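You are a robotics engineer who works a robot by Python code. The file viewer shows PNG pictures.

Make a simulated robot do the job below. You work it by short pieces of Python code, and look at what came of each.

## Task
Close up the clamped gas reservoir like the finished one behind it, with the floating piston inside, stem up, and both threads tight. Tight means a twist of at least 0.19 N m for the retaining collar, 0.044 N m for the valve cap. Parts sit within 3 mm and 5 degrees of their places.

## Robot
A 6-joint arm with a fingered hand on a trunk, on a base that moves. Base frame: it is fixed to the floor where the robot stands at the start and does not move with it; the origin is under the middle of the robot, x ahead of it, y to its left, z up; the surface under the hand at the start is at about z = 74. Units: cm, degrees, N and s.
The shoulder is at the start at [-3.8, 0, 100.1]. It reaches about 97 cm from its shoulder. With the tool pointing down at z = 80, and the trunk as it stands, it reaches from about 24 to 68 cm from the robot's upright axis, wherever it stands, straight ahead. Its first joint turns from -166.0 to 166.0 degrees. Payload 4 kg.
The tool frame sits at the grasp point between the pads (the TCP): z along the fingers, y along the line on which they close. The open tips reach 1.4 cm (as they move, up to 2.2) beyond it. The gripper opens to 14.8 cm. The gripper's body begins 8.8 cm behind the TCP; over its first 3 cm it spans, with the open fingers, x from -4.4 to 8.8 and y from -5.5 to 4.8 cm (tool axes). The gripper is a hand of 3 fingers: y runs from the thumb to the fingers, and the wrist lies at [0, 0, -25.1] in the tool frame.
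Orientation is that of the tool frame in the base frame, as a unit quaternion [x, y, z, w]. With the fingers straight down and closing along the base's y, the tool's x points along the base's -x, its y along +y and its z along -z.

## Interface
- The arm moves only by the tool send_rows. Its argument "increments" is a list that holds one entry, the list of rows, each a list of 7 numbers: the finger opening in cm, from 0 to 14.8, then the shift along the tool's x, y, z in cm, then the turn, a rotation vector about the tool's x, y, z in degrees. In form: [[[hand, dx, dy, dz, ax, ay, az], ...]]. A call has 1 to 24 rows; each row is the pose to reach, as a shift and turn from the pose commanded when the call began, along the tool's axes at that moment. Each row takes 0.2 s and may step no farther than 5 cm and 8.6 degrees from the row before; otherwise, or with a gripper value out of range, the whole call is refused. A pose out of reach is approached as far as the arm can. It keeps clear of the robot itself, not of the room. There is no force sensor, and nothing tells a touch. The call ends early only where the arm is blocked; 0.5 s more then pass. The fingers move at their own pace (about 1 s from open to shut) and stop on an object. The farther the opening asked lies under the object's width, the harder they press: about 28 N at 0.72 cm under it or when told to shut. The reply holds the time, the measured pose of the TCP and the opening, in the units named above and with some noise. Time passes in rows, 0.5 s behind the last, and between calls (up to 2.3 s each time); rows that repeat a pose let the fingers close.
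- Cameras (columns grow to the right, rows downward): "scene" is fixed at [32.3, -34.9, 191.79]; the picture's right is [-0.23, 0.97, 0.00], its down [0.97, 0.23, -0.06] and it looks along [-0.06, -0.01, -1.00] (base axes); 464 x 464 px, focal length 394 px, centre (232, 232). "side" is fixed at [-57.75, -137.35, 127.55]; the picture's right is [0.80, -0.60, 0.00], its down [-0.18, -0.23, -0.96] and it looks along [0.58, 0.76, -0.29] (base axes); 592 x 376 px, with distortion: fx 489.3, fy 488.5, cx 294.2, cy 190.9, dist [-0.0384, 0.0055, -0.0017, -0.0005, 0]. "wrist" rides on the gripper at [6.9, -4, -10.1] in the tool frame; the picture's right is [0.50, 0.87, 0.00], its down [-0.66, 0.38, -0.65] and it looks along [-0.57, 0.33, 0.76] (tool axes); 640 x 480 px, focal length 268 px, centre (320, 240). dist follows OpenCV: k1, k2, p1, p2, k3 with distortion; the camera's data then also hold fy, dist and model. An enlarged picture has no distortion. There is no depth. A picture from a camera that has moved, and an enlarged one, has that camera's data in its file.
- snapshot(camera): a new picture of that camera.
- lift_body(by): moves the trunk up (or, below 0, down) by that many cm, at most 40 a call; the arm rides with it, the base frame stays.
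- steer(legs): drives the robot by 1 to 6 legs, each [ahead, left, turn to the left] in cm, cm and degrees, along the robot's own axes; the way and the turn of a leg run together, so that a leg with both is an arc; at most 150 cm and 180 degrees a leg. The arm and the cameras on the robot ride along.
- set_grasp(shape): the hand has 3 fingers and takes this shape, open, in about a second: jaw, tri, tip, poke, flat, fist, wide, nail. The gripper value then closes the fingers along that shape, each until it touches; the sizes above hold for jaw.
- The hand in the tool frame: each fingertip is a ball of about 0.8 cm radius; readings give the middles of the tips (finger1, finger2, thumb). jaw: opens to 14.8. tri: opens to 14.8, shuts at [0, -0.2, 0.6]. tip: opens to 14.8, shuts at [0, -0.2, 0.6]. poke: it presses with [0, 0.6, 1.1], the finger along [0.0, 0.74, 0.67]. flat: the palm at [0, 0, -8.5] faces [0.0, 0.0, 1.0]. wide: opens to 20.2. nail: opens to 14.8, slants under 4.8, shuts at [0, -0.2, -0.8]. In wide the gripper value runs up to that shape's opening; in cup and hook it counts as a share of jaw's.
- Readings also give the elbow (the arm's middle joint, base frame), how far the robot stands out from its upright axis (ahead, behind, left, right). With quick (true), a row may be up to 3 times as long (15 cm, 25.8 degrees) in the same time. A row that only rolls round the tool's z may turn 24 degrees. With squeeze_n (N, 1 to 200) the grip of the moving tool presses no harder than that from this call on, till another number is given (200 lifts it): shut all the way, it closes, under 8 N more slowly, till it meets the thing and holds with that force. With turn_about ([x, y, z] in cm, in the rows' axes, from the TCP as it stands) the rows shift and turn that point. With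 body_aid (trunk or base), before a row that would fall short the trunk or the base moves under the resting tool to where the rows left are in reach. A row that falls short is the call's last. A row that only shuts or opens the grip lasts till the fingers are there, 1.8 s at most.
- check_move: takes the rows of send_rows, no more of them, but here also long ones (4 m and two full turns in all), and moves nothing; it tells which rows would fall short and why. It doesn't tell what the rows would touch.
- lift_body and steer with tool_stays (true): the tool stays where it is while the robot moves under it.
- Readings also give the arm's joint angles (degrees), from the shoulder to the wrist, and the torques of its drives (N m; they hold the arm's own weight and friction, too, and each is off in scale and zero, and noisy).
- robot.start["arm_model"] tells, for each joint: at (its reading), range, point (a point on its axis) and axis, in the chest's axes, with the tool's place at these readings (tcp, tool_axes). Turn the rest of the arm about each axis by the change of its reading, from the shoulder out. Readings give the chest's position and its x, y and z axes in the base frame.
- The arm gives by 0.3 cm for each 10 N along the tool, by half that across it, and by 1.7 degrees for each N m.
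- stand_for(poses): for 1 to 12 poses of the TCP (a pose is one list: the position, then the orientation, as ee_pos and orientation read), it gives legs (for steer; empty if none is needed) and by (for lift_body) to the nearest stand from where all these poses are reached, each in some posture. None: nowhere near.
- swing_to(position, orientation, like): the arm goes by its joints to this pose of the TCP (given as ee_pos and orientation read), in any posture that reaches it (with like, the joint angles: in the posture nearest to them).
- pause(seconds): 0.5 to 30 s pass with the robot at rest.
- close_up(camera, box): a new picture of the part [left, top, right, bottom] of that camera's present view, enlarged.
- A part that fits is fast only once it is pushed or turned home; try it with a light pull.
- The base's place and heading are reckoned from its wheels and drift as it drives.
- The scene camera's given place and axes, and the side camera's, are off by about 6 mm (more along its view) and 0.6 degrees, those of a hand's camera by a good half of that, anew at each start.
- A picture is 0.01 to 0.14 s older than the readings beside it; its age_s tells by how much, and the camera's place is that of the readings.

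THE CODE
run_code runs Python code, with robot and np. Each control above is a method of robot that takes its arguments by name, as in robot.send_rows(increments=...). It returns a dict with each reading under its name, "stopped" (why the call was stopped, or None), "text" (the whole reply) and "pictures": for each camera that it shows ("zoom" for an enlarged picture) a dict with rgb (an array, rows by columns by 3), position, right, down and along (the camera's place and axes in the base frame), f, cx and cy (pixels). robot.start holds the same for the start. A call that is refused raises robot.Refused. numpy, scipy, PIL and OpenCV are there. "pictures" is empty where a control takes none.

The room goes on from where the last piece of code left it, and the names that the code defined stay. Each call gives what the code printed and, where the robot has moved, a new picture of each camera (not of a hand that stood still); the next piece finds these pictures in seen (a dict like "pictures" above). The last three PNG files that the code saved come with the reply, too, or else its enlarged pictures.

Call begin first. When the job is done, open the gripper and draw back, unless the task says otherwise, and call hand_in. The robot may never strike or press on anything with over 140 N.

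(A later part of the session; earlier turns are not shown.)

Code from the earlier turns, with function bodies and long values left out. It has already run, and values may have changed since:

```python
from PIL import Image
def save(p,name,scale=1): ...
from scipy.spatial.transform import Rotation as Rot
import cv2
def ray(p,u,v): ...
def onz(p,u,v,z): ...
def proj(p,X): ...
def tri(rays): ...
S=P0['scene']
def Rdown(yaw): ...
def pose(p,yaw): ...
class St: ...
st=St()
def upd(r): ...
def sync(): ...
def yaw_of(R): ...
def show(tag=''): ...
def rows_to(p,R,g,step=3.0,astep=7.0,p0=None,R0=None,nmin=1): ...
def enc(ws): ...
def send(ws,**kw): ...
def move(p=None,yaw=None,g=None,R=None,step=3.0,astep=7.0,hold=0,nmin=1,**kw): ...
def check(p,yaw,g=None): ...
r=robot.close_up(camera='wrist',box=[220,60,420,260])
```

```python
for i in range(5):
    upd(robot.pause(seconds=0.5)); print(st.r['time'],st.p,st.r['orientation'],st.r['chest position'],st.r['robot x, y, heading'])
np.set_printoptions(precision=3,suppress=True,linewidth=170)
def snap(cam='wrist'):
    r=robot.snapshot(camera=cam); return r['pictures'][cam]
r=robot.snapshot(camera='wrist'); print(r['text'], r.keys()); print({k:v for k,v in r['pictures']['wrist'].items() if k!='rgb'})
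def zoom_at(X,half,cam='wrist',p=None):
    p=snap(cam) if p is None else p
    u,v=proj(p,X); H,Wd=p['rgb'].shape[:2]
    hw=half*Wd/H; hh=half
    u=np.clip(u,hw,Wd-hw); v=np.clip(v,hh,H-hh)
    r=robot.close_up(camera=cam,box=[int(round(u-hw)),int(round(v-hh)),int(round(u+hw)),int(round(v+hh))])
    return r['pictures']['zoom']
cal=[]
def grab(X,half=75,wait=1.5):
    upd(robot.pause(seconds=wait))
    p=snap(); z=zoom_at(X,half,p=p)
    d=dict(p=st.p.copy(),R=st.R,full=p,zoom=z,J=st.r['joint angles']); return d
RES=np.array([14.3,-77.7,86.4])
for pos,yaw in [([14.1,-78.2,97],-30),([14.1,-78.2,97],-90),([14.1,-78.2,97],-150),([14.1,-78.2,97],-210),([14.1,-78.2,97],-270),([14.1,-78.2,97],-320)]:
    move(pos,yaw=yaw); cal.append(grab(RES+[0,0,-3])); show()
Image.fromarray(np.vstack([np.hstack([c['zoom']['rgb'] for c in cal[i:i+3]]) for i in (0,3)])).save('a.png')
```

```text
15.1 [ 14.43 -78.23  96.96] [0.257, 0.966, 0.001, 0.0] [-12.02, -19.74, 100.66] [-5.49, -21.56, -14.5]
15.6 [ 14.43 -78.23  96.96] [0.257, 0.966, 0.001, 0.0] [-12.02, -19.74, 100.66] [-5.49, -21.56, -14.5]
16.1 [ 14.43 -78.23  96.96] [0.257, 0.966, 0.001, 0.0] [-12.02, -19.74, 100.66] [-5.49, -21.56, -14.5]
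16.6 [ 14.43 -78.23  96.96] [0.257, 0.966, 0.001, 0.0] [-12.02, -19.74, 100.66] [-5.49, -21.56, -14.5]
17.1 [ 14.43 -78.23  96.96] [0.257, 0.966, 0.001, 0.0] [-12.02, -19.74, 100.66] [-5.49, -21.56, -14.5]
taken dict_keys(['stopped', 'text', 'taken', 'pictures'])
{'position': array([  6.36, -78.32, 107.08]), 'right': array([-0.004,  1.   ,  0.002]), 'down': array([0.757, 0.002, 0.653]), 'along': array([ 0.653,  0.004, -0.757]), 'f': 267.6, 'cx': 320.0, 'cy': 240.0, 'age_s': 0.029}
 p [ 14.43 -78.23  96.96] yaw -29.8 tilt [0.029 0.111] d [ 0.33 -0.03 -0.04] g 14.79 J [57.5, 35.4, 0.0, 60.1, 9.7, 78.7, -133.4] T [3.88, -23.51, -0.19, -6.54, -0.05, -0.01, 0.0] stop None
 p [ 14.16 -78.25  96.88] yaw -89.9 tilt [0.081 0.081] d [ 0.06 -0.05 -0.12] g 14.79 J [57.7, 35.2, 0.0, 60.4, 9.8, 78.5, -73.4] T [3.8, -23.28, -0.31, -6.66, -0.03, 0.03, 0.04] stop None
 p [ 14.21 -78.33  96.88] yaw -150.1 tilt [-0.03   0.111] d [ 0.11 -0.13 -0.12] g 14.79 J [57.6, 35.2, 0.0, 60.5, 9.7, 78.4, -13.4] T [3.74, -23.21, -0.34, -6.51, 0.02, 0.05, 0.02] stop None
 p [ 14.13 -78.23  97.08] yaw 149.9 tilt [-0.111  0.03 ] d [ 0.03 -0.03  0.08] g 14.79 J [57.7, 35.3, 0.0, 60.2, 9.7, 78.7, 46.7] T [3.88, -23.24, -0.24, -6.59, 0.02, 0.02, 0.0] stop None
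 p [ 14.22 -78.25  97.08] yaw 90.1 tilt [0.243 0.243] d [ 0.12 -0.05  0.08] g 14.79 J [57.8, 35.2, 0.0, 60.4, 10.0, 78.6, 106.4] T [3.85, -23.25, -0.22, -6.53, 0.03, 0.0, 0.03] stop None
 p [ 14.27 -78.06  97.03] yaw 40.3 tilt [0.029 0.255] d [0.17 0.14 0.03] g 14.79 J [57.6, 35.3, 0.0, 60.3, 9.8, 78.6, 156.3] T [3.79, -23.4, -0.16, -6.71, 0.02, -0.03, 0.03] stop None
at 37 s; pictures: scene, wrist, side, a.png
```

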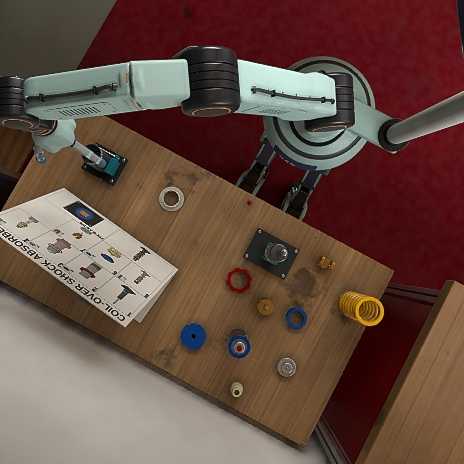

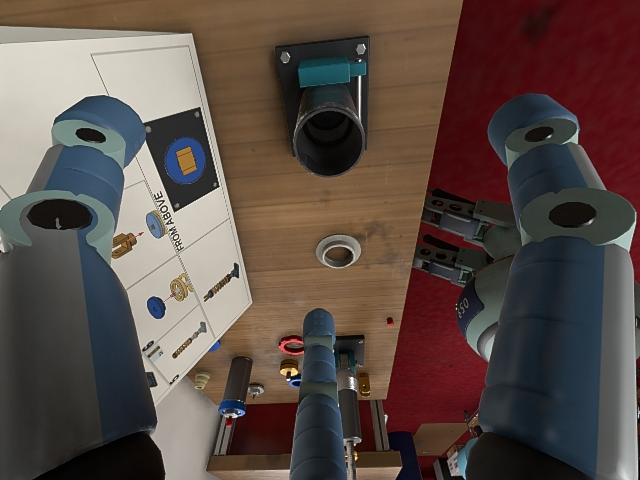

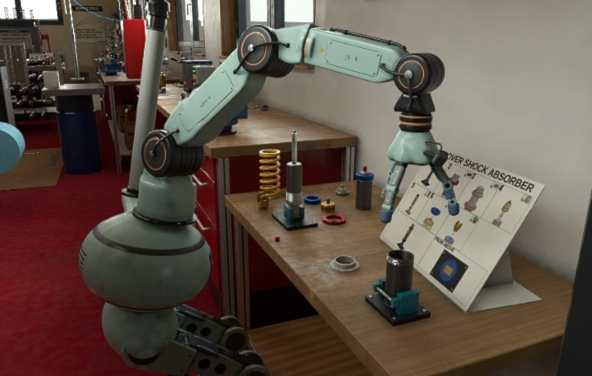

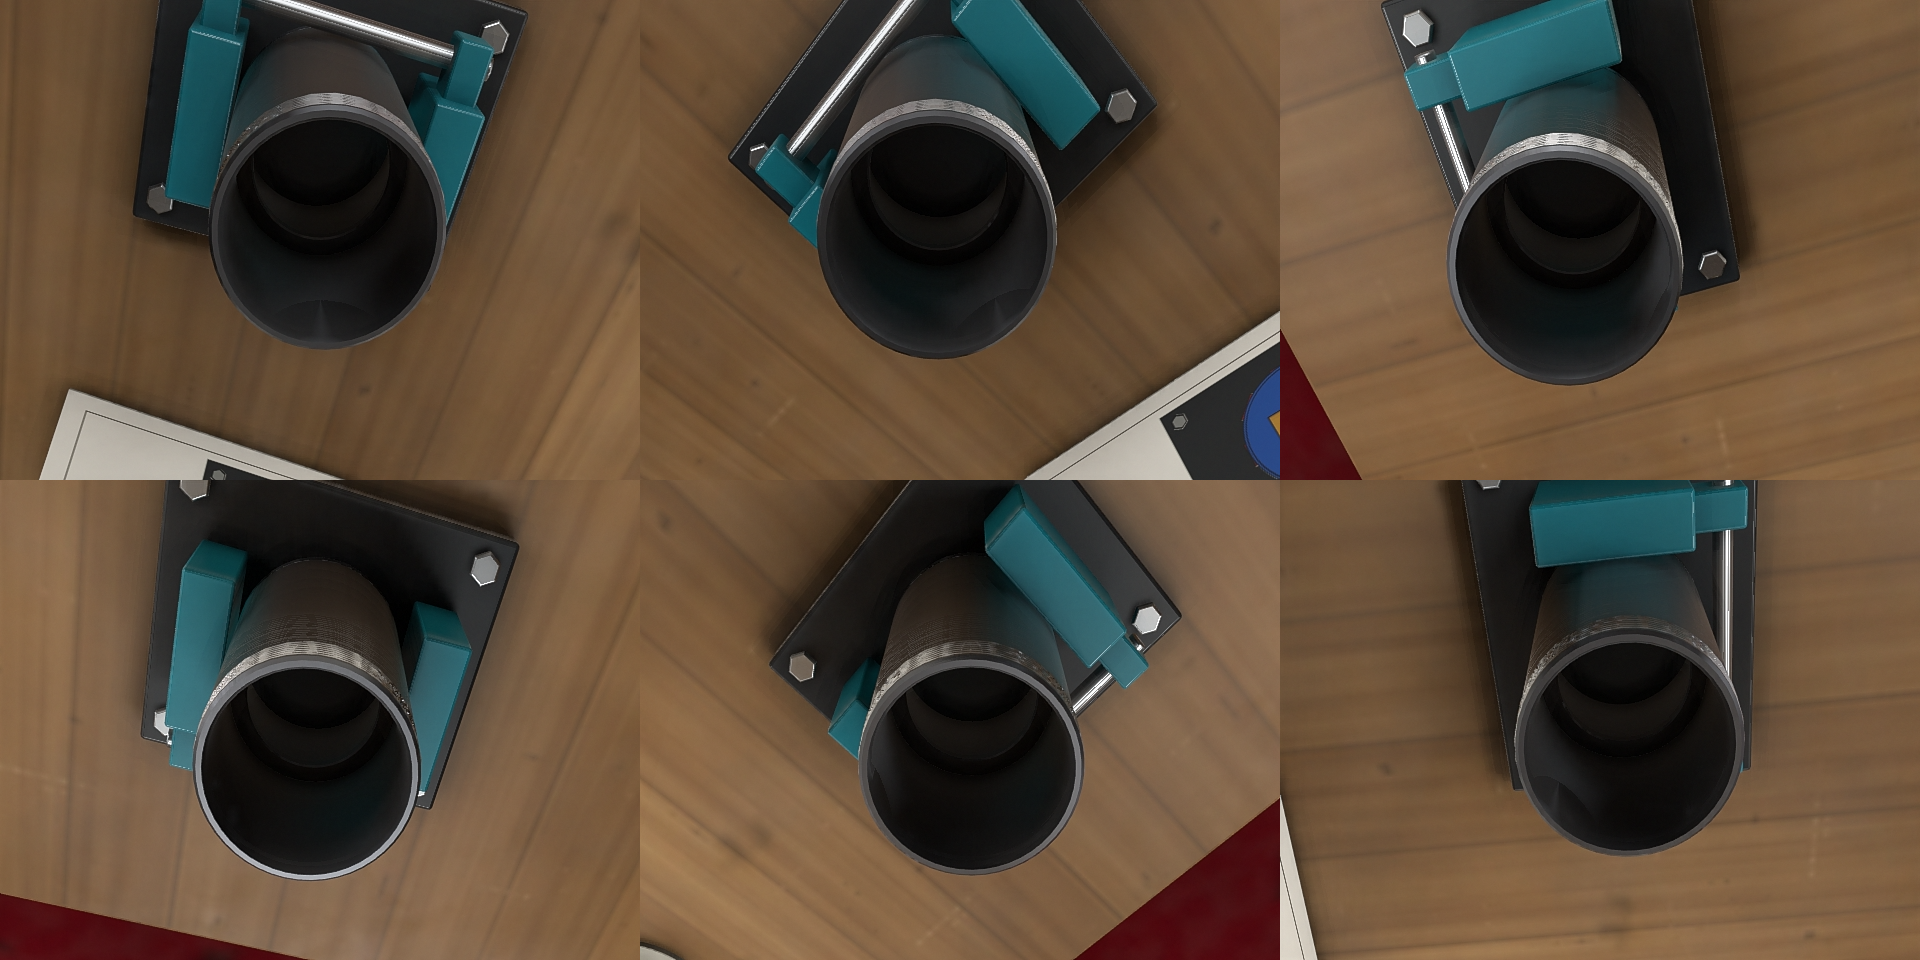

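```python
for pos,yaw in [([14.1,-77.7,89.5],-320),([14.1,-77.7,89.5],-240),([14.1,-77.7,89.5],-160),([14.1,-77.7,89.5],-80),([14.1,-77.7,89.5],0),([19.1,-77.7,100],-30),([15,-73,103],-60),([12,-73,95],-120),([9,-76,94],-200)]:
    move([st.cp[0],st.cp[1],max(st.cp[2],pos[2])]) if pos[2]>st.cp[2]+1 else None
    y0=yaw_of(st.cR)
    move(pos,yaw=yaw); cal.append(grab(RES+[0,0,-1.5],half=90 if pos[2]<91 else 75)); show()
Image.fromarray(np.vstack([np.hstack([c['zoom']['rgb'] for c in cal[i:i+3]]) for i in (6,9,12)])).save('a.png')
```

```text
p [ 14.24 -77.82  89.43] yaw 40.3 tilt [0.029 0.255] d [ 0.14 -0.12 -0.07] g 14.79 J [56.3, 37.2, 0.0, 69.3, 10.3, 67.7, 155.6] T [3.74, -23.64, -0.13, -6.48, 0.01, -0.01, 0.04] stop None
 p [ 14.13 -77.51  89.5 ] yaw 120.3 tilt [-0.256  0.015] d [0.03 0.19 0.  ] g 14.79 J [56.2, 36.8, 0.0, 69.8, 9.9, 67.4, 76.1] T [3.93, -23.49, -0.17, -6.43, 0.01, -0.01, 0.03] stop None
 p [ 14.12 -77.66  89.41] yaw -159.9 tilt [-0.113 -0.02 ] d [ 0.02  0.04 -0.09] g 14.79 J [56.2, 37.0, 0.0, 69.6, 9.9, 67.4, -3.9] T [3.9, -23.45, -0.19, -6.39, 0.0, 0.06, 0.01] stop None
 p [ 14.24 -77.75  89.47] yaw -80.0 tilt [ 0.088 -0.074] d [ 0.14 -0.05 -0.03] g 14.79 J [56.3, 37.0, 0.0, 69.6, 10.3, 67.3, -84.0] T [3.94, -23.61, -0.21, -6.29, -0.05, 0.04, 0.03] stop None
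 p [ 14.09 -77.7   89.48] yaw 0.2 tilt [-0.115  0.229] d [-0.01  0.   -0.02] g 14.79 J [56.4, 37.2, 0.0, 69.3, 10.3, 67.7, -164.3] T [3.81, -23.64, -0.22, -6.41, -0.03, 0.0, 0.03] stop None
 p [ 18.99 -77.71 100.14] yaw -29.7 tilt [-0.221  0.059] d [-0.11 -0.01  0.14] g 14.79 J [53.5, 37.9, 0.0, 49.4, 9.0, 86.2, -128.3] T [3.81, -23.95, -0.12, -6.67, -0.05, 0.0, 0.03] stop None
 p [ 15.08 -73.12 102.95] yaw -60.0 tilt [ 0.198 -0.115] d [ 0.08 -0.12 -0.05] g 14.79 J [56.2, 25.2, 0.0, 67.2, 9.6, 81.1, -101.4] T [3.23, -20.8, -0.29, -6.74, -0.07, 0.03, 0.02] stop None
 p [ 12.05 -73.11  94.9 ] yaw -119.7 tilt [ 0.058 -0.099] d [ 0.05 -0.11 -0.1 ] g 14.79 J [57.8, 26.0, 0.0, 80.0, 10.4, 68.1, -45.7] T [3.32, -20.68, -0.13, -6.34, 0.01, 0.03, 0.03] stop None
 p [  8.97 -76.02  93.85] yaw 160.3 tilt [0.133 0.093] d [-0.03 -0.02 -0.15] g 14.79 J [61.4, 30.2, 0.0, 75.6, 10.8, 69.3, 30.8] T [3.59, -21.59, -0.21, -6.36, 0.03, 0.0, 0.04] stop None
at 72 s; pictures: scene, wrist, side, a.png
```

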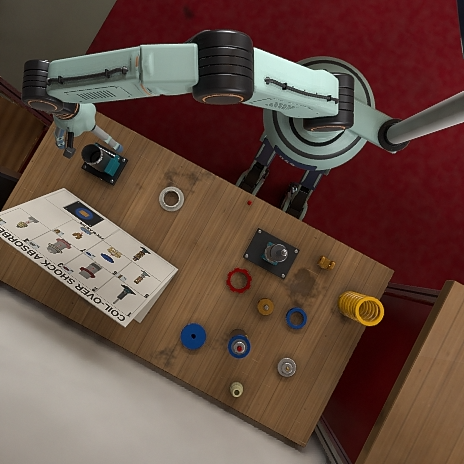

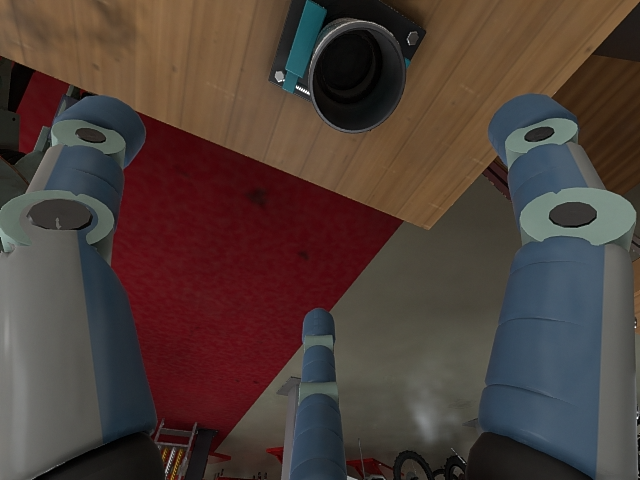

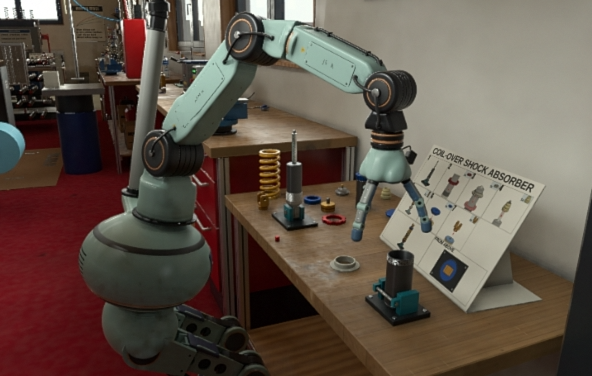

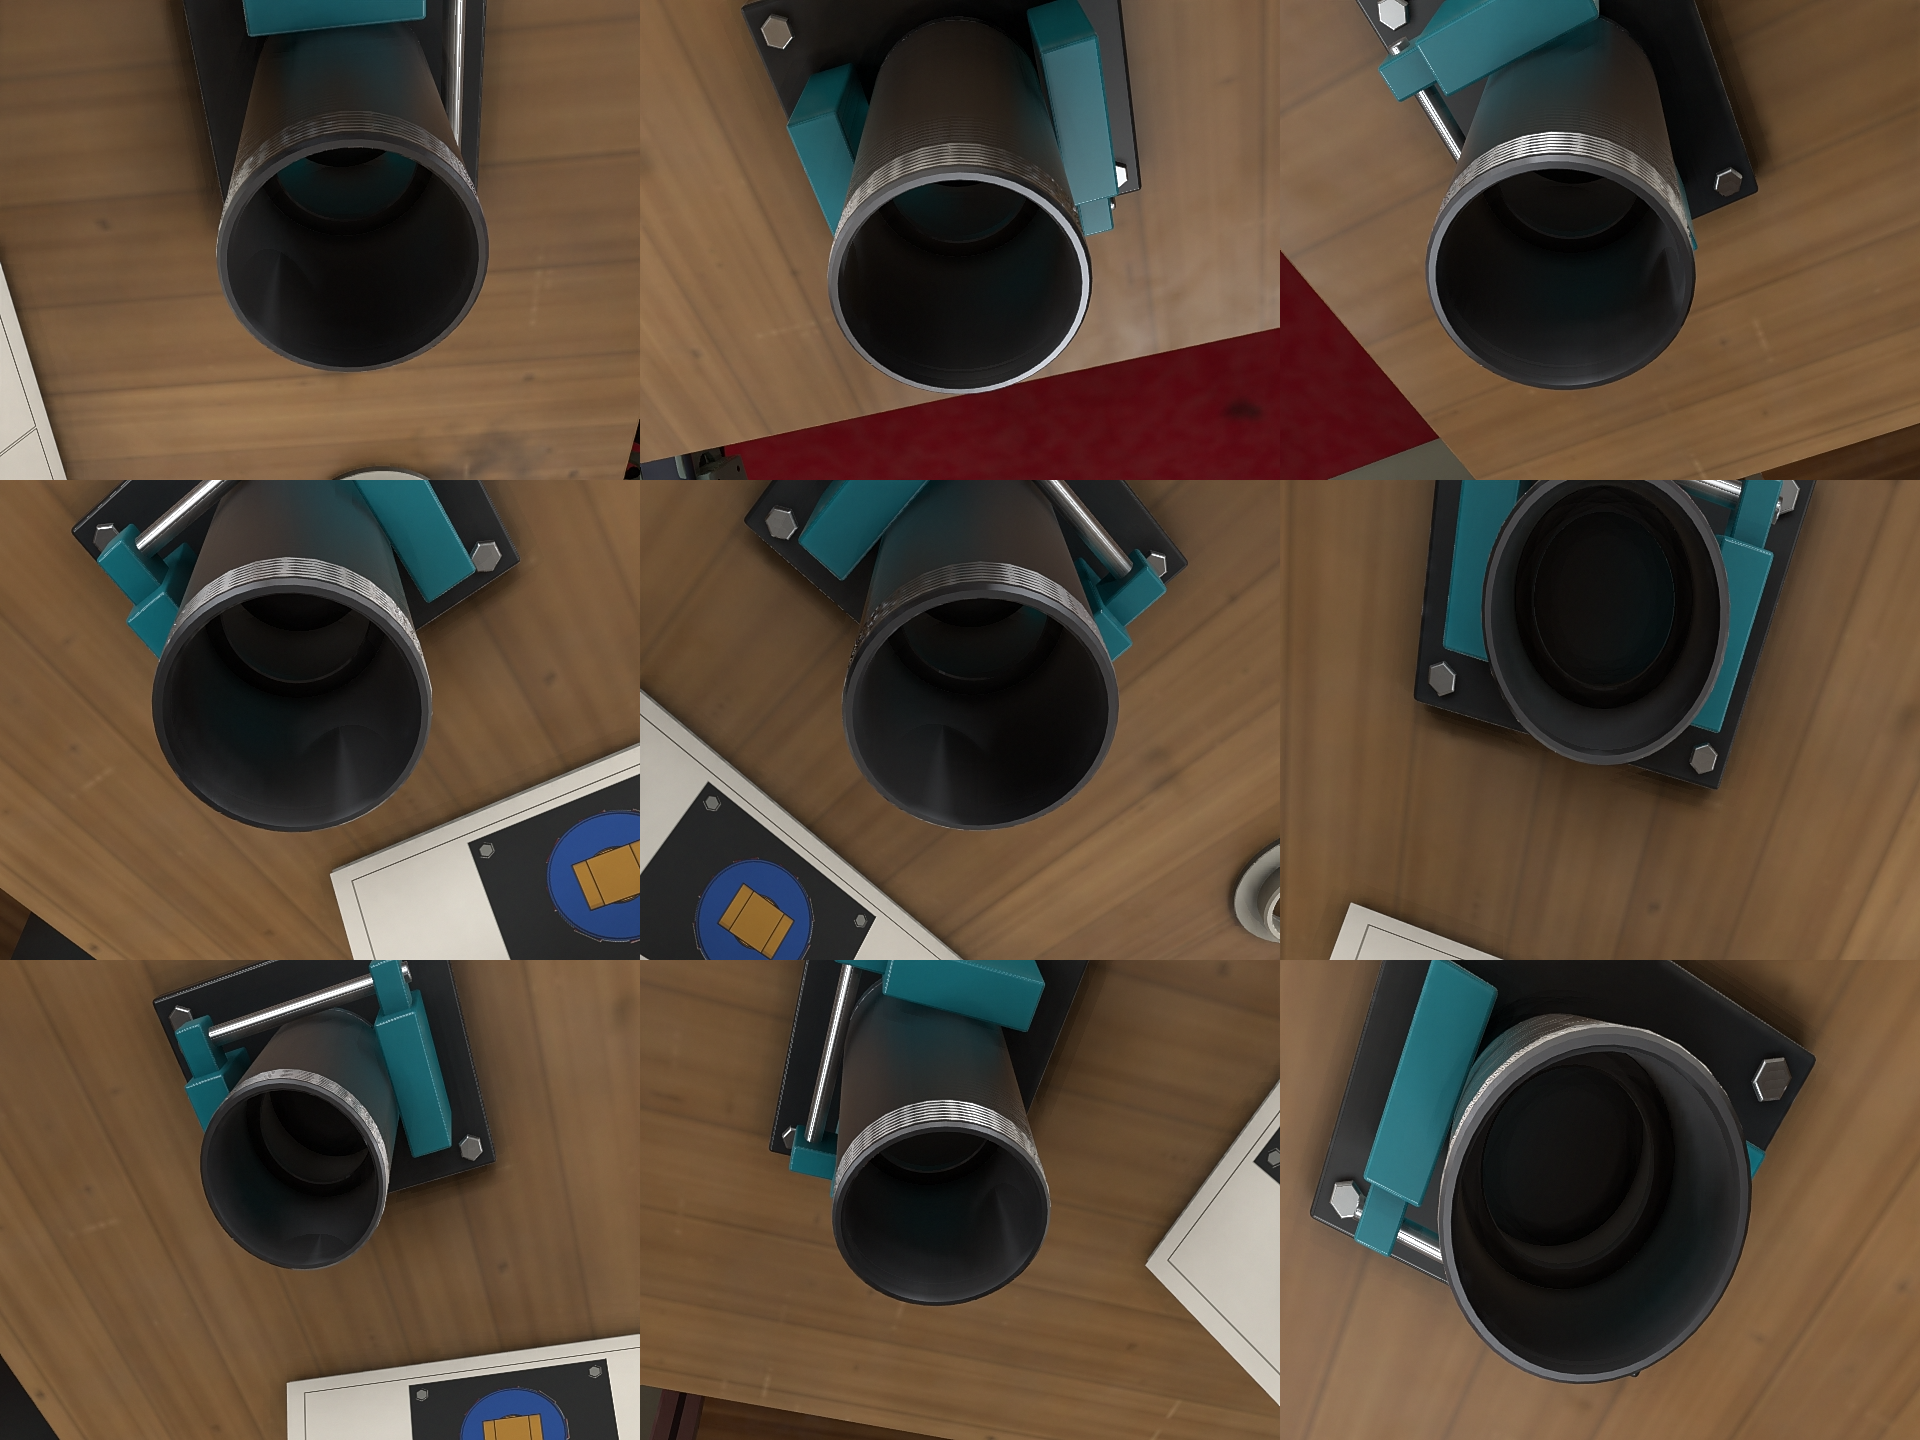

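```python
from scipy.optimize import least_squares
from scipy.ndimage import map_coordinates, gaussian_filter
ext=np.array([[219,438,118,343],[186,408,124,352],[176,395,159,378],[202,412,187,394],[227,436,188,389],[244,456,162,370],[227,478,148,366],[198,442,180,388],[156,406,169,384],[164,422,113,346],[213,468,118,344],[211,440,6,271],[207,383,124,304],[200,404,173,340],[172,457,85,412]],float)
bol={0:[(158,198)],1:[(482,106)],2:[(137,28),(433,265)],3:[(484,88)],4:[(161,187),(507,139)],7:[(136,32)],8:[(112,12),(448,182)],9:[(486,77)],10:[(140,44)],11:[(161,199),(423,280)],12:[(471,189)],14:[(492,120),(65,239)]}
def corr(p,h):
    M=np.stack([p['right'],p['down'],p['along']],1); U,_,Vt=np.linalg.svd(M); M=U@Vt
    M2=M@Rot.from_rotvec(np.radians(h[3:6])).as_matrix()
    q=dict(p); q['position']=np.array(p['position'])+M@h[:3]; q['right'],q['down'],q['along']=M2.T
    return q
th=np.linspace(0,2*np.pi,360,endpoint=False)
def circ(c,r,t=th): return np.array(c)+r*np.stack([np.cos(t),np.sin(t),0*t],1)
def f(x):
    res=[]
    for c,e in zip(cal,ext):
        uv=proj(corr(c['zoom'],x[:6]),circ(x[6:9],x[9]))
        res+=list(np.array([uv[:,0].min(),uv[:,0].max(),uv[:,1].min(),uv[:,1].max()])-e)
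    return np.r_[res,x[:3]/0.35,x[3:6]/0.35]
s=least_squares(f,np.r_[np.zeros(6),RES,2.4],loss='soft_l1'); print(s.x); print(s.fun[:60].reshape(-1,4).round(1)); X0=s.x
for i,l in bol.items():
    for uv in l: print(i,onz(corr(cal[i]['zoom'],s.x[:6]),*uv,75.5))
```

```text
[  0.169   0.687   0.312   0.312  -0.146  -0.236  13.621 -77.504  87.467   2.451]
[[  2.2   1.2   0.1  -0.6]
 [  2.    0.1  -2.7  -1.9]
 [  1.4  -0.6  -1.6   0.2]
 [ -2.2  -2.7   0.9   0.8]
 [  2.5   0.3  -2.7  -1.3]
 [ -1.5  -2.6  -1.5  -0.6]
 [ -1.9  -2.9  -3.4  -1.5]
 [  1.8   1.3   3.    3.4]
 [  1.5  -0.9  -9.4  -6.9]
 [  0.3  -0.1   0.2   0.4]
 [  0.9   0.5   4.3   4.5]
 [ -0.2  -0.9 -13.8   3.7]
 [  5.8  -0.    6.5   1.7]
 [ -1.5  -5.    0.4   2.8]
 [ -2.5   1.2   0.4   2.4]]
0 [ 16.186 -83.197  75.5  ]
1 [ 18.364 -74.053  75.5  ]
2 [ 10.99  -72.077  75.5  ]
2 [ 15.832 -83.065  75.5  ]
3 [ 15.893 -82.877  75.5  ]
4 [ 18.408 -73.52   75.5  ]
4 [  8.868 -80.9    75.5  ]
7 [ 18.282 -73.53   75.5  ]
8 [ 10.776 -72.137  75.5  ]
8 [ 15.726 -83.264  75.5  ]
9 [ 18.481 -74.065  75.5  ]
10 [ 16.307 -83.043  75.5  ]
11 [ 16.049 -83.07   75.5  ]
11 [ 18.41  -73.956  75.5  ]
12 [ 18.31  -74.267  75.5  ]
14 [ 15.99  -83.036  75.5  ]
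14 [ 11.188 -71.999  75.5  ]
at 72 s; pictures: none, as the robot has not moved
```

```python
def gray(p): return np.asarray(p['rgb'],float).mean(2)
def edge_pts(p,uv,w=6,sign=1,img=None,minstr=2.0):
    g=gaussian_filter(gray(p) if img is None else img,0.8)
    t=np.roll(uv,-1,0)-np.roll(uv,1,0); n=np.stack([t[:,1],-t[:,0]],1); n/=np.linalg.norm(n,axis=1)[:,None]
    c=uv.mean(0); n*=np.sign(((uv-c)*n).sum(1))[:,None]
    s=np.arange(-w,w+.01,0.25); out=[];idx=[]
    for i in range(len(uv)):
        pts=uv[i]+s[:,None]*n[i]
        if pts.min()<1 or pts[:,0].max()>g.shape[1]-2 or pts[:,1].max()>g.shape[0]-2: continue
        v=map_coordinates(g,[pts[:,1]-0.5,pts[:,0]-0.5],order=1); d=np.gradient(v,0.25)
        d=gaussian_filter(d,1.5); d=np.abs(d) if sign==0 else d*sign
        j=np.argmax(d)
        if d[j]>minstr and 0<j<len(s)-1: out.append(pts[j]); idx.append(i)
    return np.array(out),np.array(idx)
def backz(p,uv,z):
    x=(uv[:,0]-p['cx'])/p['f']; y=(uv[:,1]-p['cy'])/p['f']
    d=np.outer(x,p['right'])+np.outer(y,p['down'])+np.array(p['along']); o=np.array(p['position'])
    return o+d*((z-o[2])/d[:,2])[:,None]
edges=[]
for c,e in zip(cal,ext):
    q=corr(c['zoom'],X0[:6]); uv=proj(q,circ(X0[6:9],X0[9],th[::3]))
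    lo=uv.min(0);hi=uv.max(0)
    e=e.copy()
    if e[2]<10: e[2]=e[3]-(hi[1]-lo[1])
    uv=(uv-lo)/(hi-lo)*[e[1]-e[0],e[3]-e[2]]+[e[0],e[2]]
    pts,_=edge_pts(c['zoom'],uv,w=4,sign=1)
    for it in range(2):
        el=cv2.fitEllipse(pts.astype(np.float32)); (cx,cy),(a,b),an=el; an=np.radians(an)
        d=pts-[cx,cy]; xx=d@[np.cos(an),np.sin(an)]; yy=d@[-np.sin(an),np.cos(an)]
        rr=(np.hypot(xx/(a/2),yy/(b/2))-1)*(a+b)/4; keep=np.abs(rr)<max(0.7,2*np.median(np.abs(rr))); pts=pts[keep]
    edges.append(pts); print(len(pts),np.std(rr[keep]).round(2),end='; ')
# SIFT
mask=np.full((480,640),255,np.uint8)
cv2.fillPoly(mask,[np.array([(0,190),(45,110),(70,88),(130,90),(155,130),(130,200),(135,280),(175,480),(0,480)]),np.array([(640,190),(590,110),(560,85),(505,85),(480,130),(505,210),(500,290),(455,480),(640,480)]),np.array([(295,300),(345,300),(355,480),(280,480)])],0)
sift=cv2.SIFT_create(3000,contrastThreshold=0.02)
kp=[sift.detectAndCompute(cv2.resize(cv2.cvtColor(np.asarray(c['full']['rgb']),cv2.COLOR_RGB2GRAY),None,fx=2,fy=2,interpolation=cv2.INTER_CUBIC),cv2.resize(mask,None,fx=2,fy=2)) for c in cal]
bf=cv2.BFMatcher(); M=[]
def dirs(p,uv):
    d=np.outer((uv[:,0]-p['cx'])/p['f'],p['right'])+np.outer((uv[:,1]-p['cy'])/p['f'],p['down'])+np.array(p['along']); return d/np.linalg.norm(d,axis=1)[:,None]
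def epi(pa,pb,ua,ub):
    da=dirs(pa,ua);db=dirs(pb,ub);b=pb['position']-pa['position']; b=b/np.linalg.norm(b)
    na=np.cross(b,da); nb=np.cross(b,db)
    return (na*db).sum(1)/np.sqrt((na**2).sum(1)+(nb**2).sum(1))*267.6
for i in range(len(cal)):
    for j in range(i):
        m=[a for a,b in bf.knnMatch(kp[i][1],kp[j][1],k=2) if a.distance<0.65*b.distance]
        if len(m)<8: continue
        ua=(np.array([kp[i][0][a.queryIdx].pt for a in m])+0.25)/2; ub=(np.array([kp[j][0][a.trainIdx].pt for a in m])+0.25)/2
        e=epi(corr(cal[i]['full'],X0[:6]),corr(cal[j]['full'],X0[:6]),ua,ub); k=np.abs(e)<3
        if k.sum()>=8: M.append((i,j,ua[k],ub[k]))
print([(i,j,len(a)) for i,j,a,b in M])
```

```text
82 0.16; 91 0.27; 87 0.65; 104 0.27; 104 0.28; 99 0.25; 104 0.21; 116 0.17; 80 0.25; 78 0.33; 93 0.25; 80 0.16; 58 0.28; 54 0.41; 118 0.19; [(1, 0, 40), (2, 1, 10), (3, 2, 11), (4, 1, 12), (5, 0, 55), (5, 1, 32), (5, 4, 78), (6, 0, 8), (6, 1, 10), (6, 4, 67), (6, 5, 150), (7, 3, 19), (7, 4, 23), (7, 6, 12), (8, 2, 59), (8, 3, 13), (9, 0, 27), (9, 1, 119), (9, 2, 11), (9, 4, 11), (9, 5, 36), (9, 6, 10), (10, 0, 55), (10, 1, 25), (10, 4, 41), (10, 5, 110), (10, 6, 70), (10, 9, 19), (11, 0, 428), (11, 1, 37), (11, 4, 9), (11, 5, 58), (11, 6, 10), (11, 9, 34), (11, 10, 45), (12, 0, 72), (12, 1, 38), (12, 5, 16), (12, 9, 29), (12, 10, 29), (12, 11, 109), (13, 1, 20), (13, 2, 27), (13, 6, 8), (13, 8, 16), (13, 9, 18), (13, 12, 10), (14, 2, 18), (14, 3, 20), (14, 7, 10), (14, 8, 10)]
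at 72 s; pictures: none, as the robot has not moved
```

```python
def pert(p,c,d):
    Rr=Rot.from_rotvec(np.radians(d[3:6])); q=dict(p)
    q['position']=c['p']+Rr.apply(np.array(p['position'])-c['p'])+d[:3]
    for k in('right','down','along'): q[k]=Rr.apply(p[k])
    return q
B0=np.array([[16,-83.1,75.5],[18.4,-73.9,75.5],[11,-72.1,75.5],[8.8,-81.1,75.5]])
bobs=[(i,int(np.argmin(np.linalg.norm(B0-onz(corr(cal[i]['zoom'],X0[:6]),*uv,75.5),axis=1))),np.array(uv)+0.5) for i,l in bol.items() for uv in l]
N=len(cal)
Ms=[(i,j,a[::max(1,len(a)//30)],b[::max(1,len(a)//30)]) for i,j,a,b in M]
def f2(x,sp=0.05,sr=0.1,parts=False):
    h=x[:6];C=x[6:9];r=x[9];B=np.c_[x[10:18].reshape(4,2),np.full(4,x[18])];d=x[19:].reshape(N,6)
    Z=[pert(corr(c['zoom'],h),c,d[i]) for i,c in enumerate(cal)]; F=[pert(corr(c['full'],h),c,d[i]) for i,c in enumerate(cal)]
    r1=np.concatenate([(np.linalg.norm(backz(Z[i],edges[i][::3],C[2])[:,:2]-C[:2],axis=1)-r)/0.012 for i in range(N)])
    r2=np.concatenate([(proj(Z[i],B[k])-uv)/1.5 for i,k,uv in bobs])
    r3=np.concatenate([epi(F[i],F[j],a,b)/0.35 for i,j,a,b in Ms])
    if parts: return r1,r2,r3
    return np.r_[r1,r2,r3,h[:3]/0.4,h[3:]/0.4,(d[:,:3]/sp).ravel(),(d[:,3:]/sr).ravel(),(B[:,:2]-B0[:,:2]).ravel()/2]
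x0=np.r_[X0,B0[:,:2].ravel(),75.5,np.zeros(6*N)]
s2=least_squares(f2,x0,loss='soft_l1',max_nfev=30); print(s2.x[:19]); dd=s2.x[19:].reshape(N,6); print(dd); print([np.median(np.abs(a)) for a in f2(s2.x,parts=True)])
cov=np.linalg.inv(s2.jac.T@s2.jac); print(np.sqrt(np.diag(cov))[:19])
```

```text
[  0.021   0.514   0.319  -0.069   0.232  -0.022  13.603 -77.509  87.39    2.464  15.955 -82.814  18.218 -73.979  11.297 -72.204   9.034 -81.088  76.577]
[[-0.005  0.06  -0.072 -0.064 -0.023 -0.059]
 [-0.027  0.028 -0.052 -0.009 -0.053 -0.064]
 [ 0.043  0.017  0.052 -0.046  0.102 -0.005]
 [-0.016  0.06  -0.011 -0.017 -0.001 -0.018]
 [-0.009 -0.038 -0.036 -0.089  0.006  0.049]
 [ 0.032 -0.052  0.    -0.072  0.032  0.04 ]
 [-0.009 -0.01  -0.047  0.    -0.057  0.056]
 [-0.123 -0.028  0.033 -0.049 -0.012 -0.021]
 [ 0.121  0.024 -0.052 -0.046  0.099 -0.026]
 [ 0.062 -0.001  0.057  0.006  0.089 -0.07 ]
 [ 0.027  0.087  0.05   0.004 -0.046  0.043]
 [-0.02  -0.046  0.044  0.002  0.143  0.02 ]
 [ 0.035 -0.155 -0.061  0.362 -0.032  0.174]
 [-0.08  -0.013  0.022 -0.093  0.031 -0.061]
 [-0.035  0.015  0.053 -0.032 -0.031  0.016]]
[np.float64(0.4236226097523536), np.float64(0.16444002643911898), np.float64(0.36195385744617053)]
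[0.042 0.426 0.494 0.048 0.2   0.23  0.018 0.018 0.653 0.01  0.041 0.04  0.039 0.04  0.048 0.039 0.065 0.058 0.661]
at 72 s; pictures: none, as the robot has not moved
```

```python
H=s2.x[:6].copy(); RES=s2.x[6:9].copy()
move([13.6,-77.5,97],yaw=-120); move(yaw=-40)
new=[]
for yaw,ax,ang in [(-30,'y',-22),(-30,'y',15),(-30,'x',20),(-30,'x',-20),(-120,'x',20),(-120,'x',-20),(-120,'y',-20)]:
    R=Rot.from_euler(ax,ang,degrees=True)*Rdown(yaw)
    p=np.array([13.6,-77.5,96.])
    ws=rows_to(p,R,14.8,step=10,astep=20); t=robot.check_move(increments=[enc(ws)])['text']
    if not t.startswith('every'): print(yaw,ax,ang,t); continue
    move(p,R=R); new.append(grab(RES+[0,0,-1.5],half=80)); show()
move([13.6,-77.5,97],yaw=-60)
ims=[c['zoom']['rgb'] for c in new]; ims+= [ims[0]*0]*(9-len(ims))
Image.fromarray(np.vstack([np.hstack(ims[i:i+3]) for i in (0,3,6)])).save('a.png')
```

```text
p [ 13.58 -77.55  95.96] yaw -32.0 tilt [21.467 -0.3  ] d [-0.02 -0.05 -0.04] g 14.79 J [66.4, 30.9, 0.0, 75.5, 34.6, 68.5, -152.6] T [3.97, -21.5, -0.28, -6.62, 0.32, 0.0, 0.02] stop None
 p [ 13.72 -77.6   95.96] yaw -30.8 tilt [-14.959  -0.117] d [ 0.12 -0.1  -0.04] g 14.79 J [51.8, 38.5, 0.0, 55.9, -5.0, 84.6, -125.3] T [3.83, -24.1, -0.2, -6.46, -0.29, 0.13, 0.03] stop None
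 p [ 13.71 -77.54  95.85] yaw -28.3 tilt [ 0.18  19.566] d [ 0.11 -0.04 -0.15] g 14.79 J [59.8, 57.2, 0.0, 23.4, 16.1, 112.6, -131.7] T [4.56, -26.83, -0.11, -6.18, 0.05, 0.35, 0.03] stop None
 p [ 13.68 -77.55  95.9 ] yaw -28.2 tilt [  0.01  -19.723] d [ 0.08 -0.05 -0.1 ] g 14.79 J [54.4, 20.9, 0.0, 88.6, 1.8, 45.3, -127.9] T [3.11, -19.55, -0.28, -6.73, -0.13, -0.32, 0.01] stop None
 p [ 13.67 -77.55  95.94] yaw -121.3 tilt [-0.038 19.424] d [ 0.07 -0.05 -0.06] g 14.79 J [59.8, 57.1, 0.0, 23.4, 15.8, 112.6, -41.8] T [4.43, -26.74, -0.25, -6.12, 0.12, 0.36, 0.01] stop None
 p [ 13.74 -77.54  96.22] yaw -121.2 tilt [  0.138 -19.76 ] d [ 0.14 -0.04  0.22] g 14.79 J [54.4, 20.9, 0.0, 88.3, 2.0, 45.5, -38.0] T [3.08, -19.54, -0.16, -6.59, -0.11, -0.28, 0.01] stop None
 p [ 13.64 -77.38  96.  ] yaw -118.5 tilt [19.822 -0.284] d [0.04 0.12 0.  ] g 14.79 J [65.6, 30.8, 0.0, 75.1, 32.5, 68.6, -61.0] T [3.85, -21.59, -0.11, -6.44, 0.33, 0.03, 0.03] stop None
at 102 s; pictures: scene, wrist, side, a.png
```

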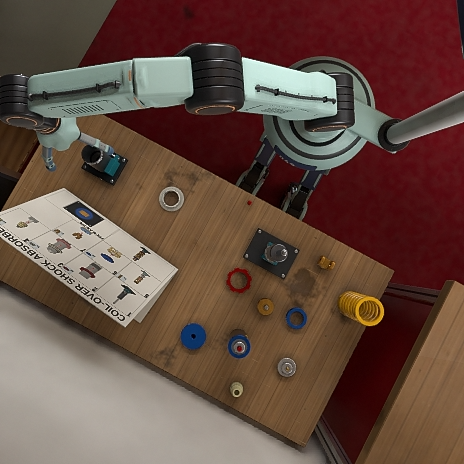

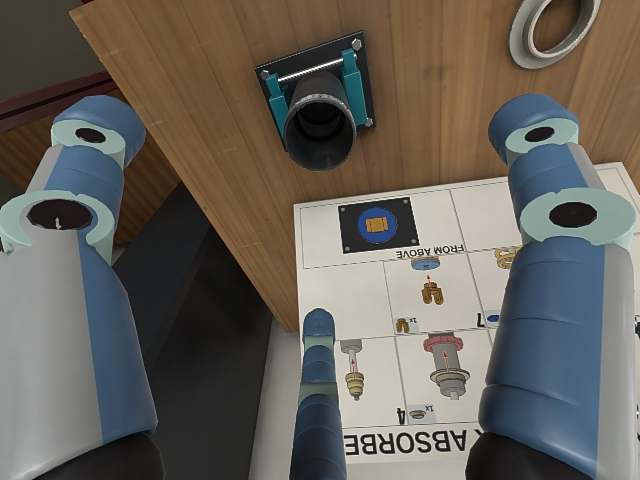

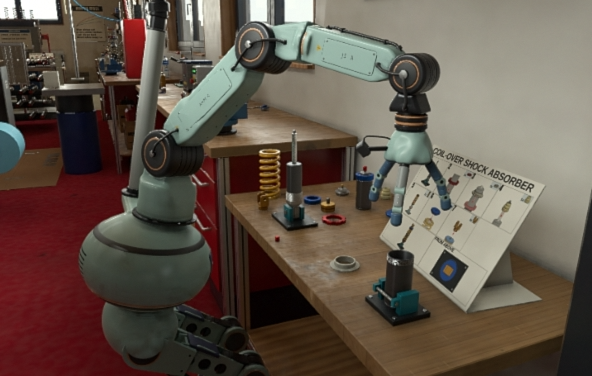

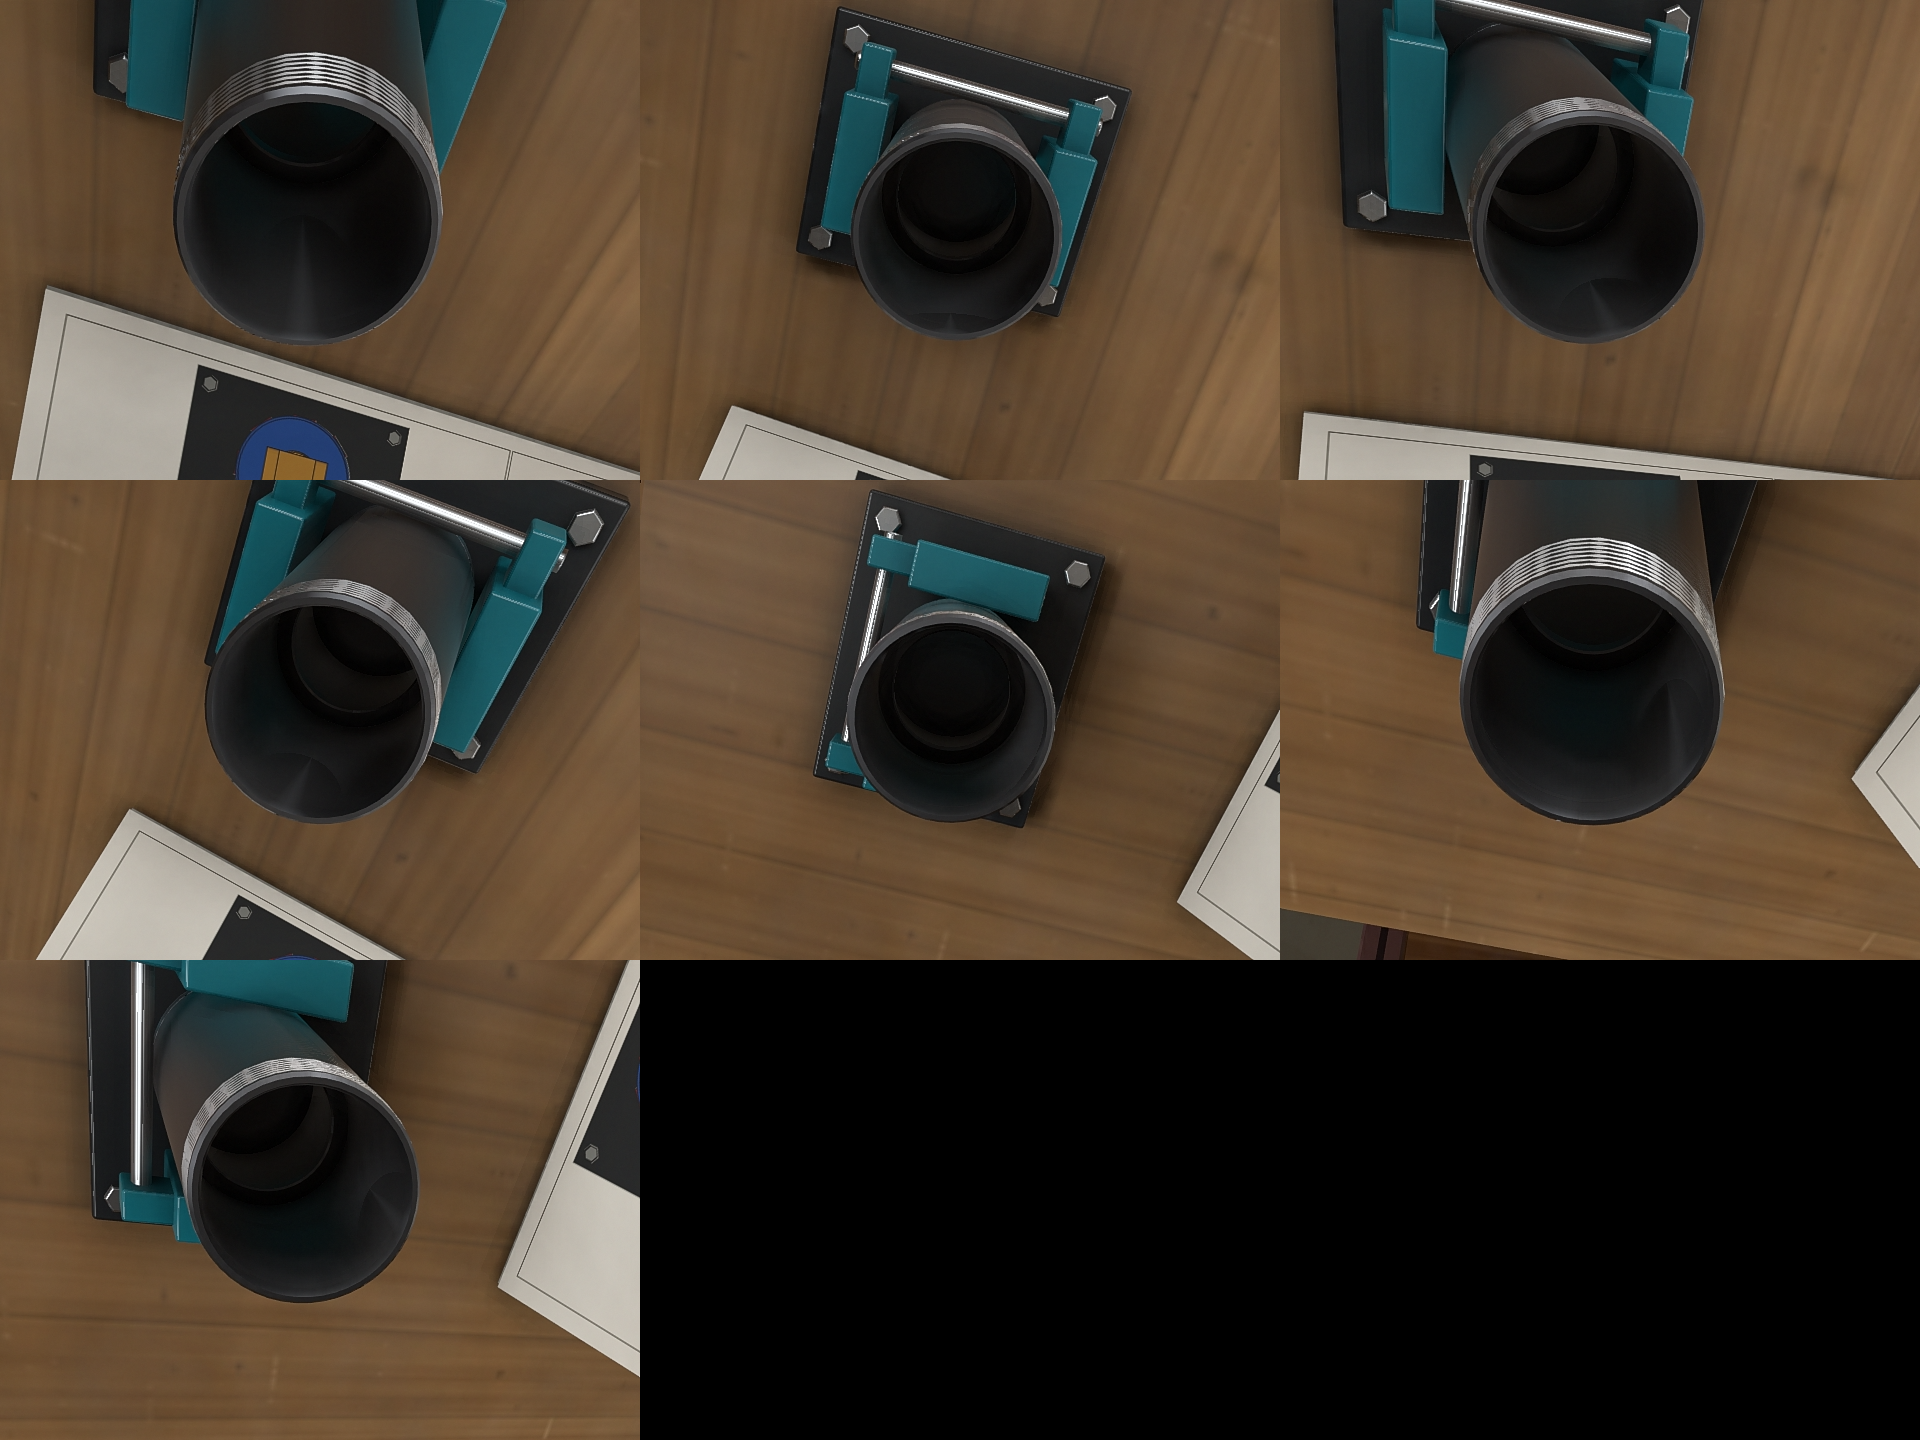

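```python
ext2=np.array([[183,432,101,339],[858-640,1055-640,140,333],[1487-1280,1698-1280,124,339],[210,420,606-480,818-480],[854-640,1048-640,623-480,815-480],[1470-1280,1713-1280,584-480,820-480],[201,414,1085-960,1297-960]],float)
bol2={15+1:[(855-640,39),(819-640,237)],15+2:[(1371-1280,206)],15+3:[(586,528-480)],15+4:[(888-640,520-480),(1077-640,574-480)]}
for c,e in zip(new,ext2):
    q=corr(c['zoom'],H); uv=proj(q,circ(RES,2.46,th[::3])); lo=uv.min(0);hi=uv.max(0); print(lo,hi,e)
    uv=(uv-lo)/(hi-lo)*[e[1]-e[0],e[3]-e[2]]+[e[0],e[2]]
    pts,_=edge_pts(c['zoom'],uv,w=4,sign=1)
    for it in range(2):
        (cx,cy),(a,b),an=cv2.fitEllipse(pts.astype(np.float32)); an=np.radians(an)
        d=pts-[cx,cy]; xx=d@[np.cos(an),np.sin(an)]; yy=d@[-np.sin(an),np.cos(an)]
        rr=(np.hypot(xx/(a/2),yy/(b/2))-1)*(a+b)/4; keep=np.abs(rr)<max(0.7,2*np.median(np.abs(rr))); pts=pts[keep]
    edges.append(pts); print(len(pts),np.std(rr[keep]).round(2))
cal+=new; N=len(cal)
bobs+=[(i,int(np.argmin(np.linalg.norm(B0-onz(corr(cal[i]['zoom'],H),*uv,76.5),axis=1))),np.array(uv)+0.5) for i,l in bol2.items() for uv in l]
kp+=[sift.detectAndCompute(cv2.resize(cv2.cvtColor(np.asarray(c['full']['rgb']),cv2.COLOR_RGB2GRAY),None,fx=2,fy=2,interpolation=cv2.INTER_CUBIC),cv2.resize(mask,None,fx=2,fy=2)) for c in new]
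for i in range(15,N):
    for j in range(i):
        m=[a for a,b in bf.knnMatch(kp[i][1],kp[j][1],k=2) if a.distance<0.65*b.distance]
        if len(m)<15: continue
        ua=(np.array([kp[i][0][a.queryIdx].pt for a in m])+0.25)/2; ub=(np.array([kp[j][0][a.trainIdx].pt for a in m])+0.25)/2
        e=epi(corr(cal[i]['full'],H),corr(cal[j]['full'],H),ua,ub); k=np.abs(e)<4
        if k.sum()>=15: M.append((i,j,ua[k],ub[k]))
Ms=[(i,j,a[::max(1,len(a)//20)],b[::max(1,len(a)//20)]) for i,j,a,b in M]
s3=least_squares(f2,np.r_[s2.x,np.zeros(42)],loss='soft_l1',max_nfev=25); print(s3.x[:19]); dd=s3.x[19:].reshape(N,6); print(dd); print([np.median(np.abs(a)) for a in f2(s3.x,parts=True)])
cov=np.linalg.inv(s3.jac.T@s3.jac); print(np.sqrt(np.diag(cov))[:19])
```

```text
[194.114 121.633] [437.637 351.26 ] [183. 432. 101. 339.]
95 0.23
[218.919 124.265] [414.897 321.924] [218. 415. 140. 333.]
113 0.16
[215.399 120.023] [428.383 334.233] [207. 418. 124. 339.]
78 0.27
[202.516 121.379] [412.807 333.965] [210. 420. 126. 338.]
63 0.67
[219.796 123.165] [413.607 318.983] [214. 408. 143. 335.]
90 0.26
[194.991 120.445] [434.552 348.992] [190. 433. 104. 340.]
67 0.28
[217.679 120.131] [428.167 332.104] [201. 414. 125. 337.]
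51 0.33
[  0.089  -0.027   0.984  -0.032   0.012   0.188  13.6   -77.519  86.619   2.452  15.915 -82.82   18.213 -74.024  11.323 -72.216   9.029 -81.053  75.816]
[[-0.004  0.023 -0.061 -0.036 -0.053 -0.03 ]
 [-0.054 -0.014 -0.042  0.015 -0.103 -0.023]
 [ 0.009  0.001  0.059 -0.053  0.092 -0.012]
 [-0.046  0.07  -0.01  -0.022  0.004 -0.034]
 [-0.011 -0.024 -0.037 -0.08   0.024  0.015]
 [ 0.048 -0.054  0.012 -0.087  0.04   0.046]
 [ 0.012 -0.015 -0.015 -0.019 -0.036  0.033]
 [-0.129 -0.01   0.067 -0.069 -0.009 -0.043]
 [ 0.089  0.015 -0.015 -0.036  0.079 -0.033]
 [ 0.041 -0.031  0.101  0.011  0.092 -0.034]
 [ 0.05   0.068  0.073 -0.015 -0.063  0.044]
 [-0.032 -0.106  0.042  0.023  0.098  0.044]
 [ 0.062 -0.159 -0.013  0.285  0.027  0.167]
 [-0.043 -0.035  0.113  0.002  0.158 -0.066]
 [-0.036  0.039  0.064 -0.035 -0.021  0.007]
 [ 0.003  0.12  -0.033 -0.006 -0.005  0.064]
 [-0.074  0.014 -0.05  -0.108  0.079 -0.015]
 [-0.028 -0.057 -0.035  0.013 -0.059  0.031]
 [-0.048  0.025 -0.145 -0.09  -0.127 -0.024]
 [ 0.15   0.151  0.013  0.041  0.065 -0.054]
 [ 0.026  0.031  0.041 -0.052 -0.024  0.082]
 [ 0.091 -0.026 -0.128 -0.061 -0.127 -0.043]]
[np.float64(0.43808110741083706), np.float64(0.24287626682811), np.float64(0.35003987723191243)]
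[0.025 0.06  0.079 0.038 0.095 0.104 0.017 0.016 0.092 0.009 0.03  0.034 0.034 0.031 0.032 0.034 0.045 0.042 0.125]
at 102 s; pictures: none, as the robot has not moved
```

```python
H=s3.x[:6].copy(); RES=s3.x[6:9].copy()
from PIL import ImageDraw
def C_(p): return corr(p,H)
def overlay(p,curves,name=None,scale=1.5,gamma=1.0,pts=()):
    a=np.asarray(p['rgb'],float)
    if gamma!=1: a=255*(a/255)**gamma
    im=Image.fromarray(a.astype(np.uint8)); im=im.resize((int(im.width*scale),int(im.height*scale)),Image.LANCZOS); d=ImageDraw.Draw(im)
    cols=['lime','yellow','magenta','cyan','red','white','orange']
    for k,cv in enumerate(curves):
        for u,v in np.atleast_2d(proj(p,cv))*scale: d.ellipse([u-.8,v-.8,u+.8,v+.8],fill=cols[k%7])
    for u,v in np.array(pts).reshape(-1,2)*scale: d.ellipse([u-1,v-1,u+1,v+1],fill='red')
    if name: im.save(name)
    return im
def sphere_outline(p,c,r):
    v=c-p['position']; L=np.linalg.norm(v); v/=L; a=np.cross(v,[0.3,0.5,0.8]); a/=np.linalg.norm(a); b=np.cross(v,a)
    return c+r*(np.outer(np.cos(th[::10]),a)+np.outer(np.sin(th[::10]),b))
c=cal[0]; q=C_(c['full']); tips=[c['p']+c['R'].apply(t) for t in st.r['fingertips']]
overlay(q,[sphere_outline(q,t,0.8) for t in tips],'a.png',scale=2)
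ims=[]
for i in (0,7,11,19):
    q=pert(C_(cal[i]['zoom']),cal[i],dd[i]); ims.append(np.array(overlay(q,[circ(RES,2.452,th[::6]),circ(RES-[0,0,6],2.4,th[::6]),circ(RES-[0,0,6],2.0,th[::6])],gamma=0.45,scale=1.4)))
Image.fromarray(np.vstack([np.hstack(ims[:2]),np.hstack(ims[2:])])).save('b.png')
```

```text
at 102 s; pictures: a.png, b.png
```

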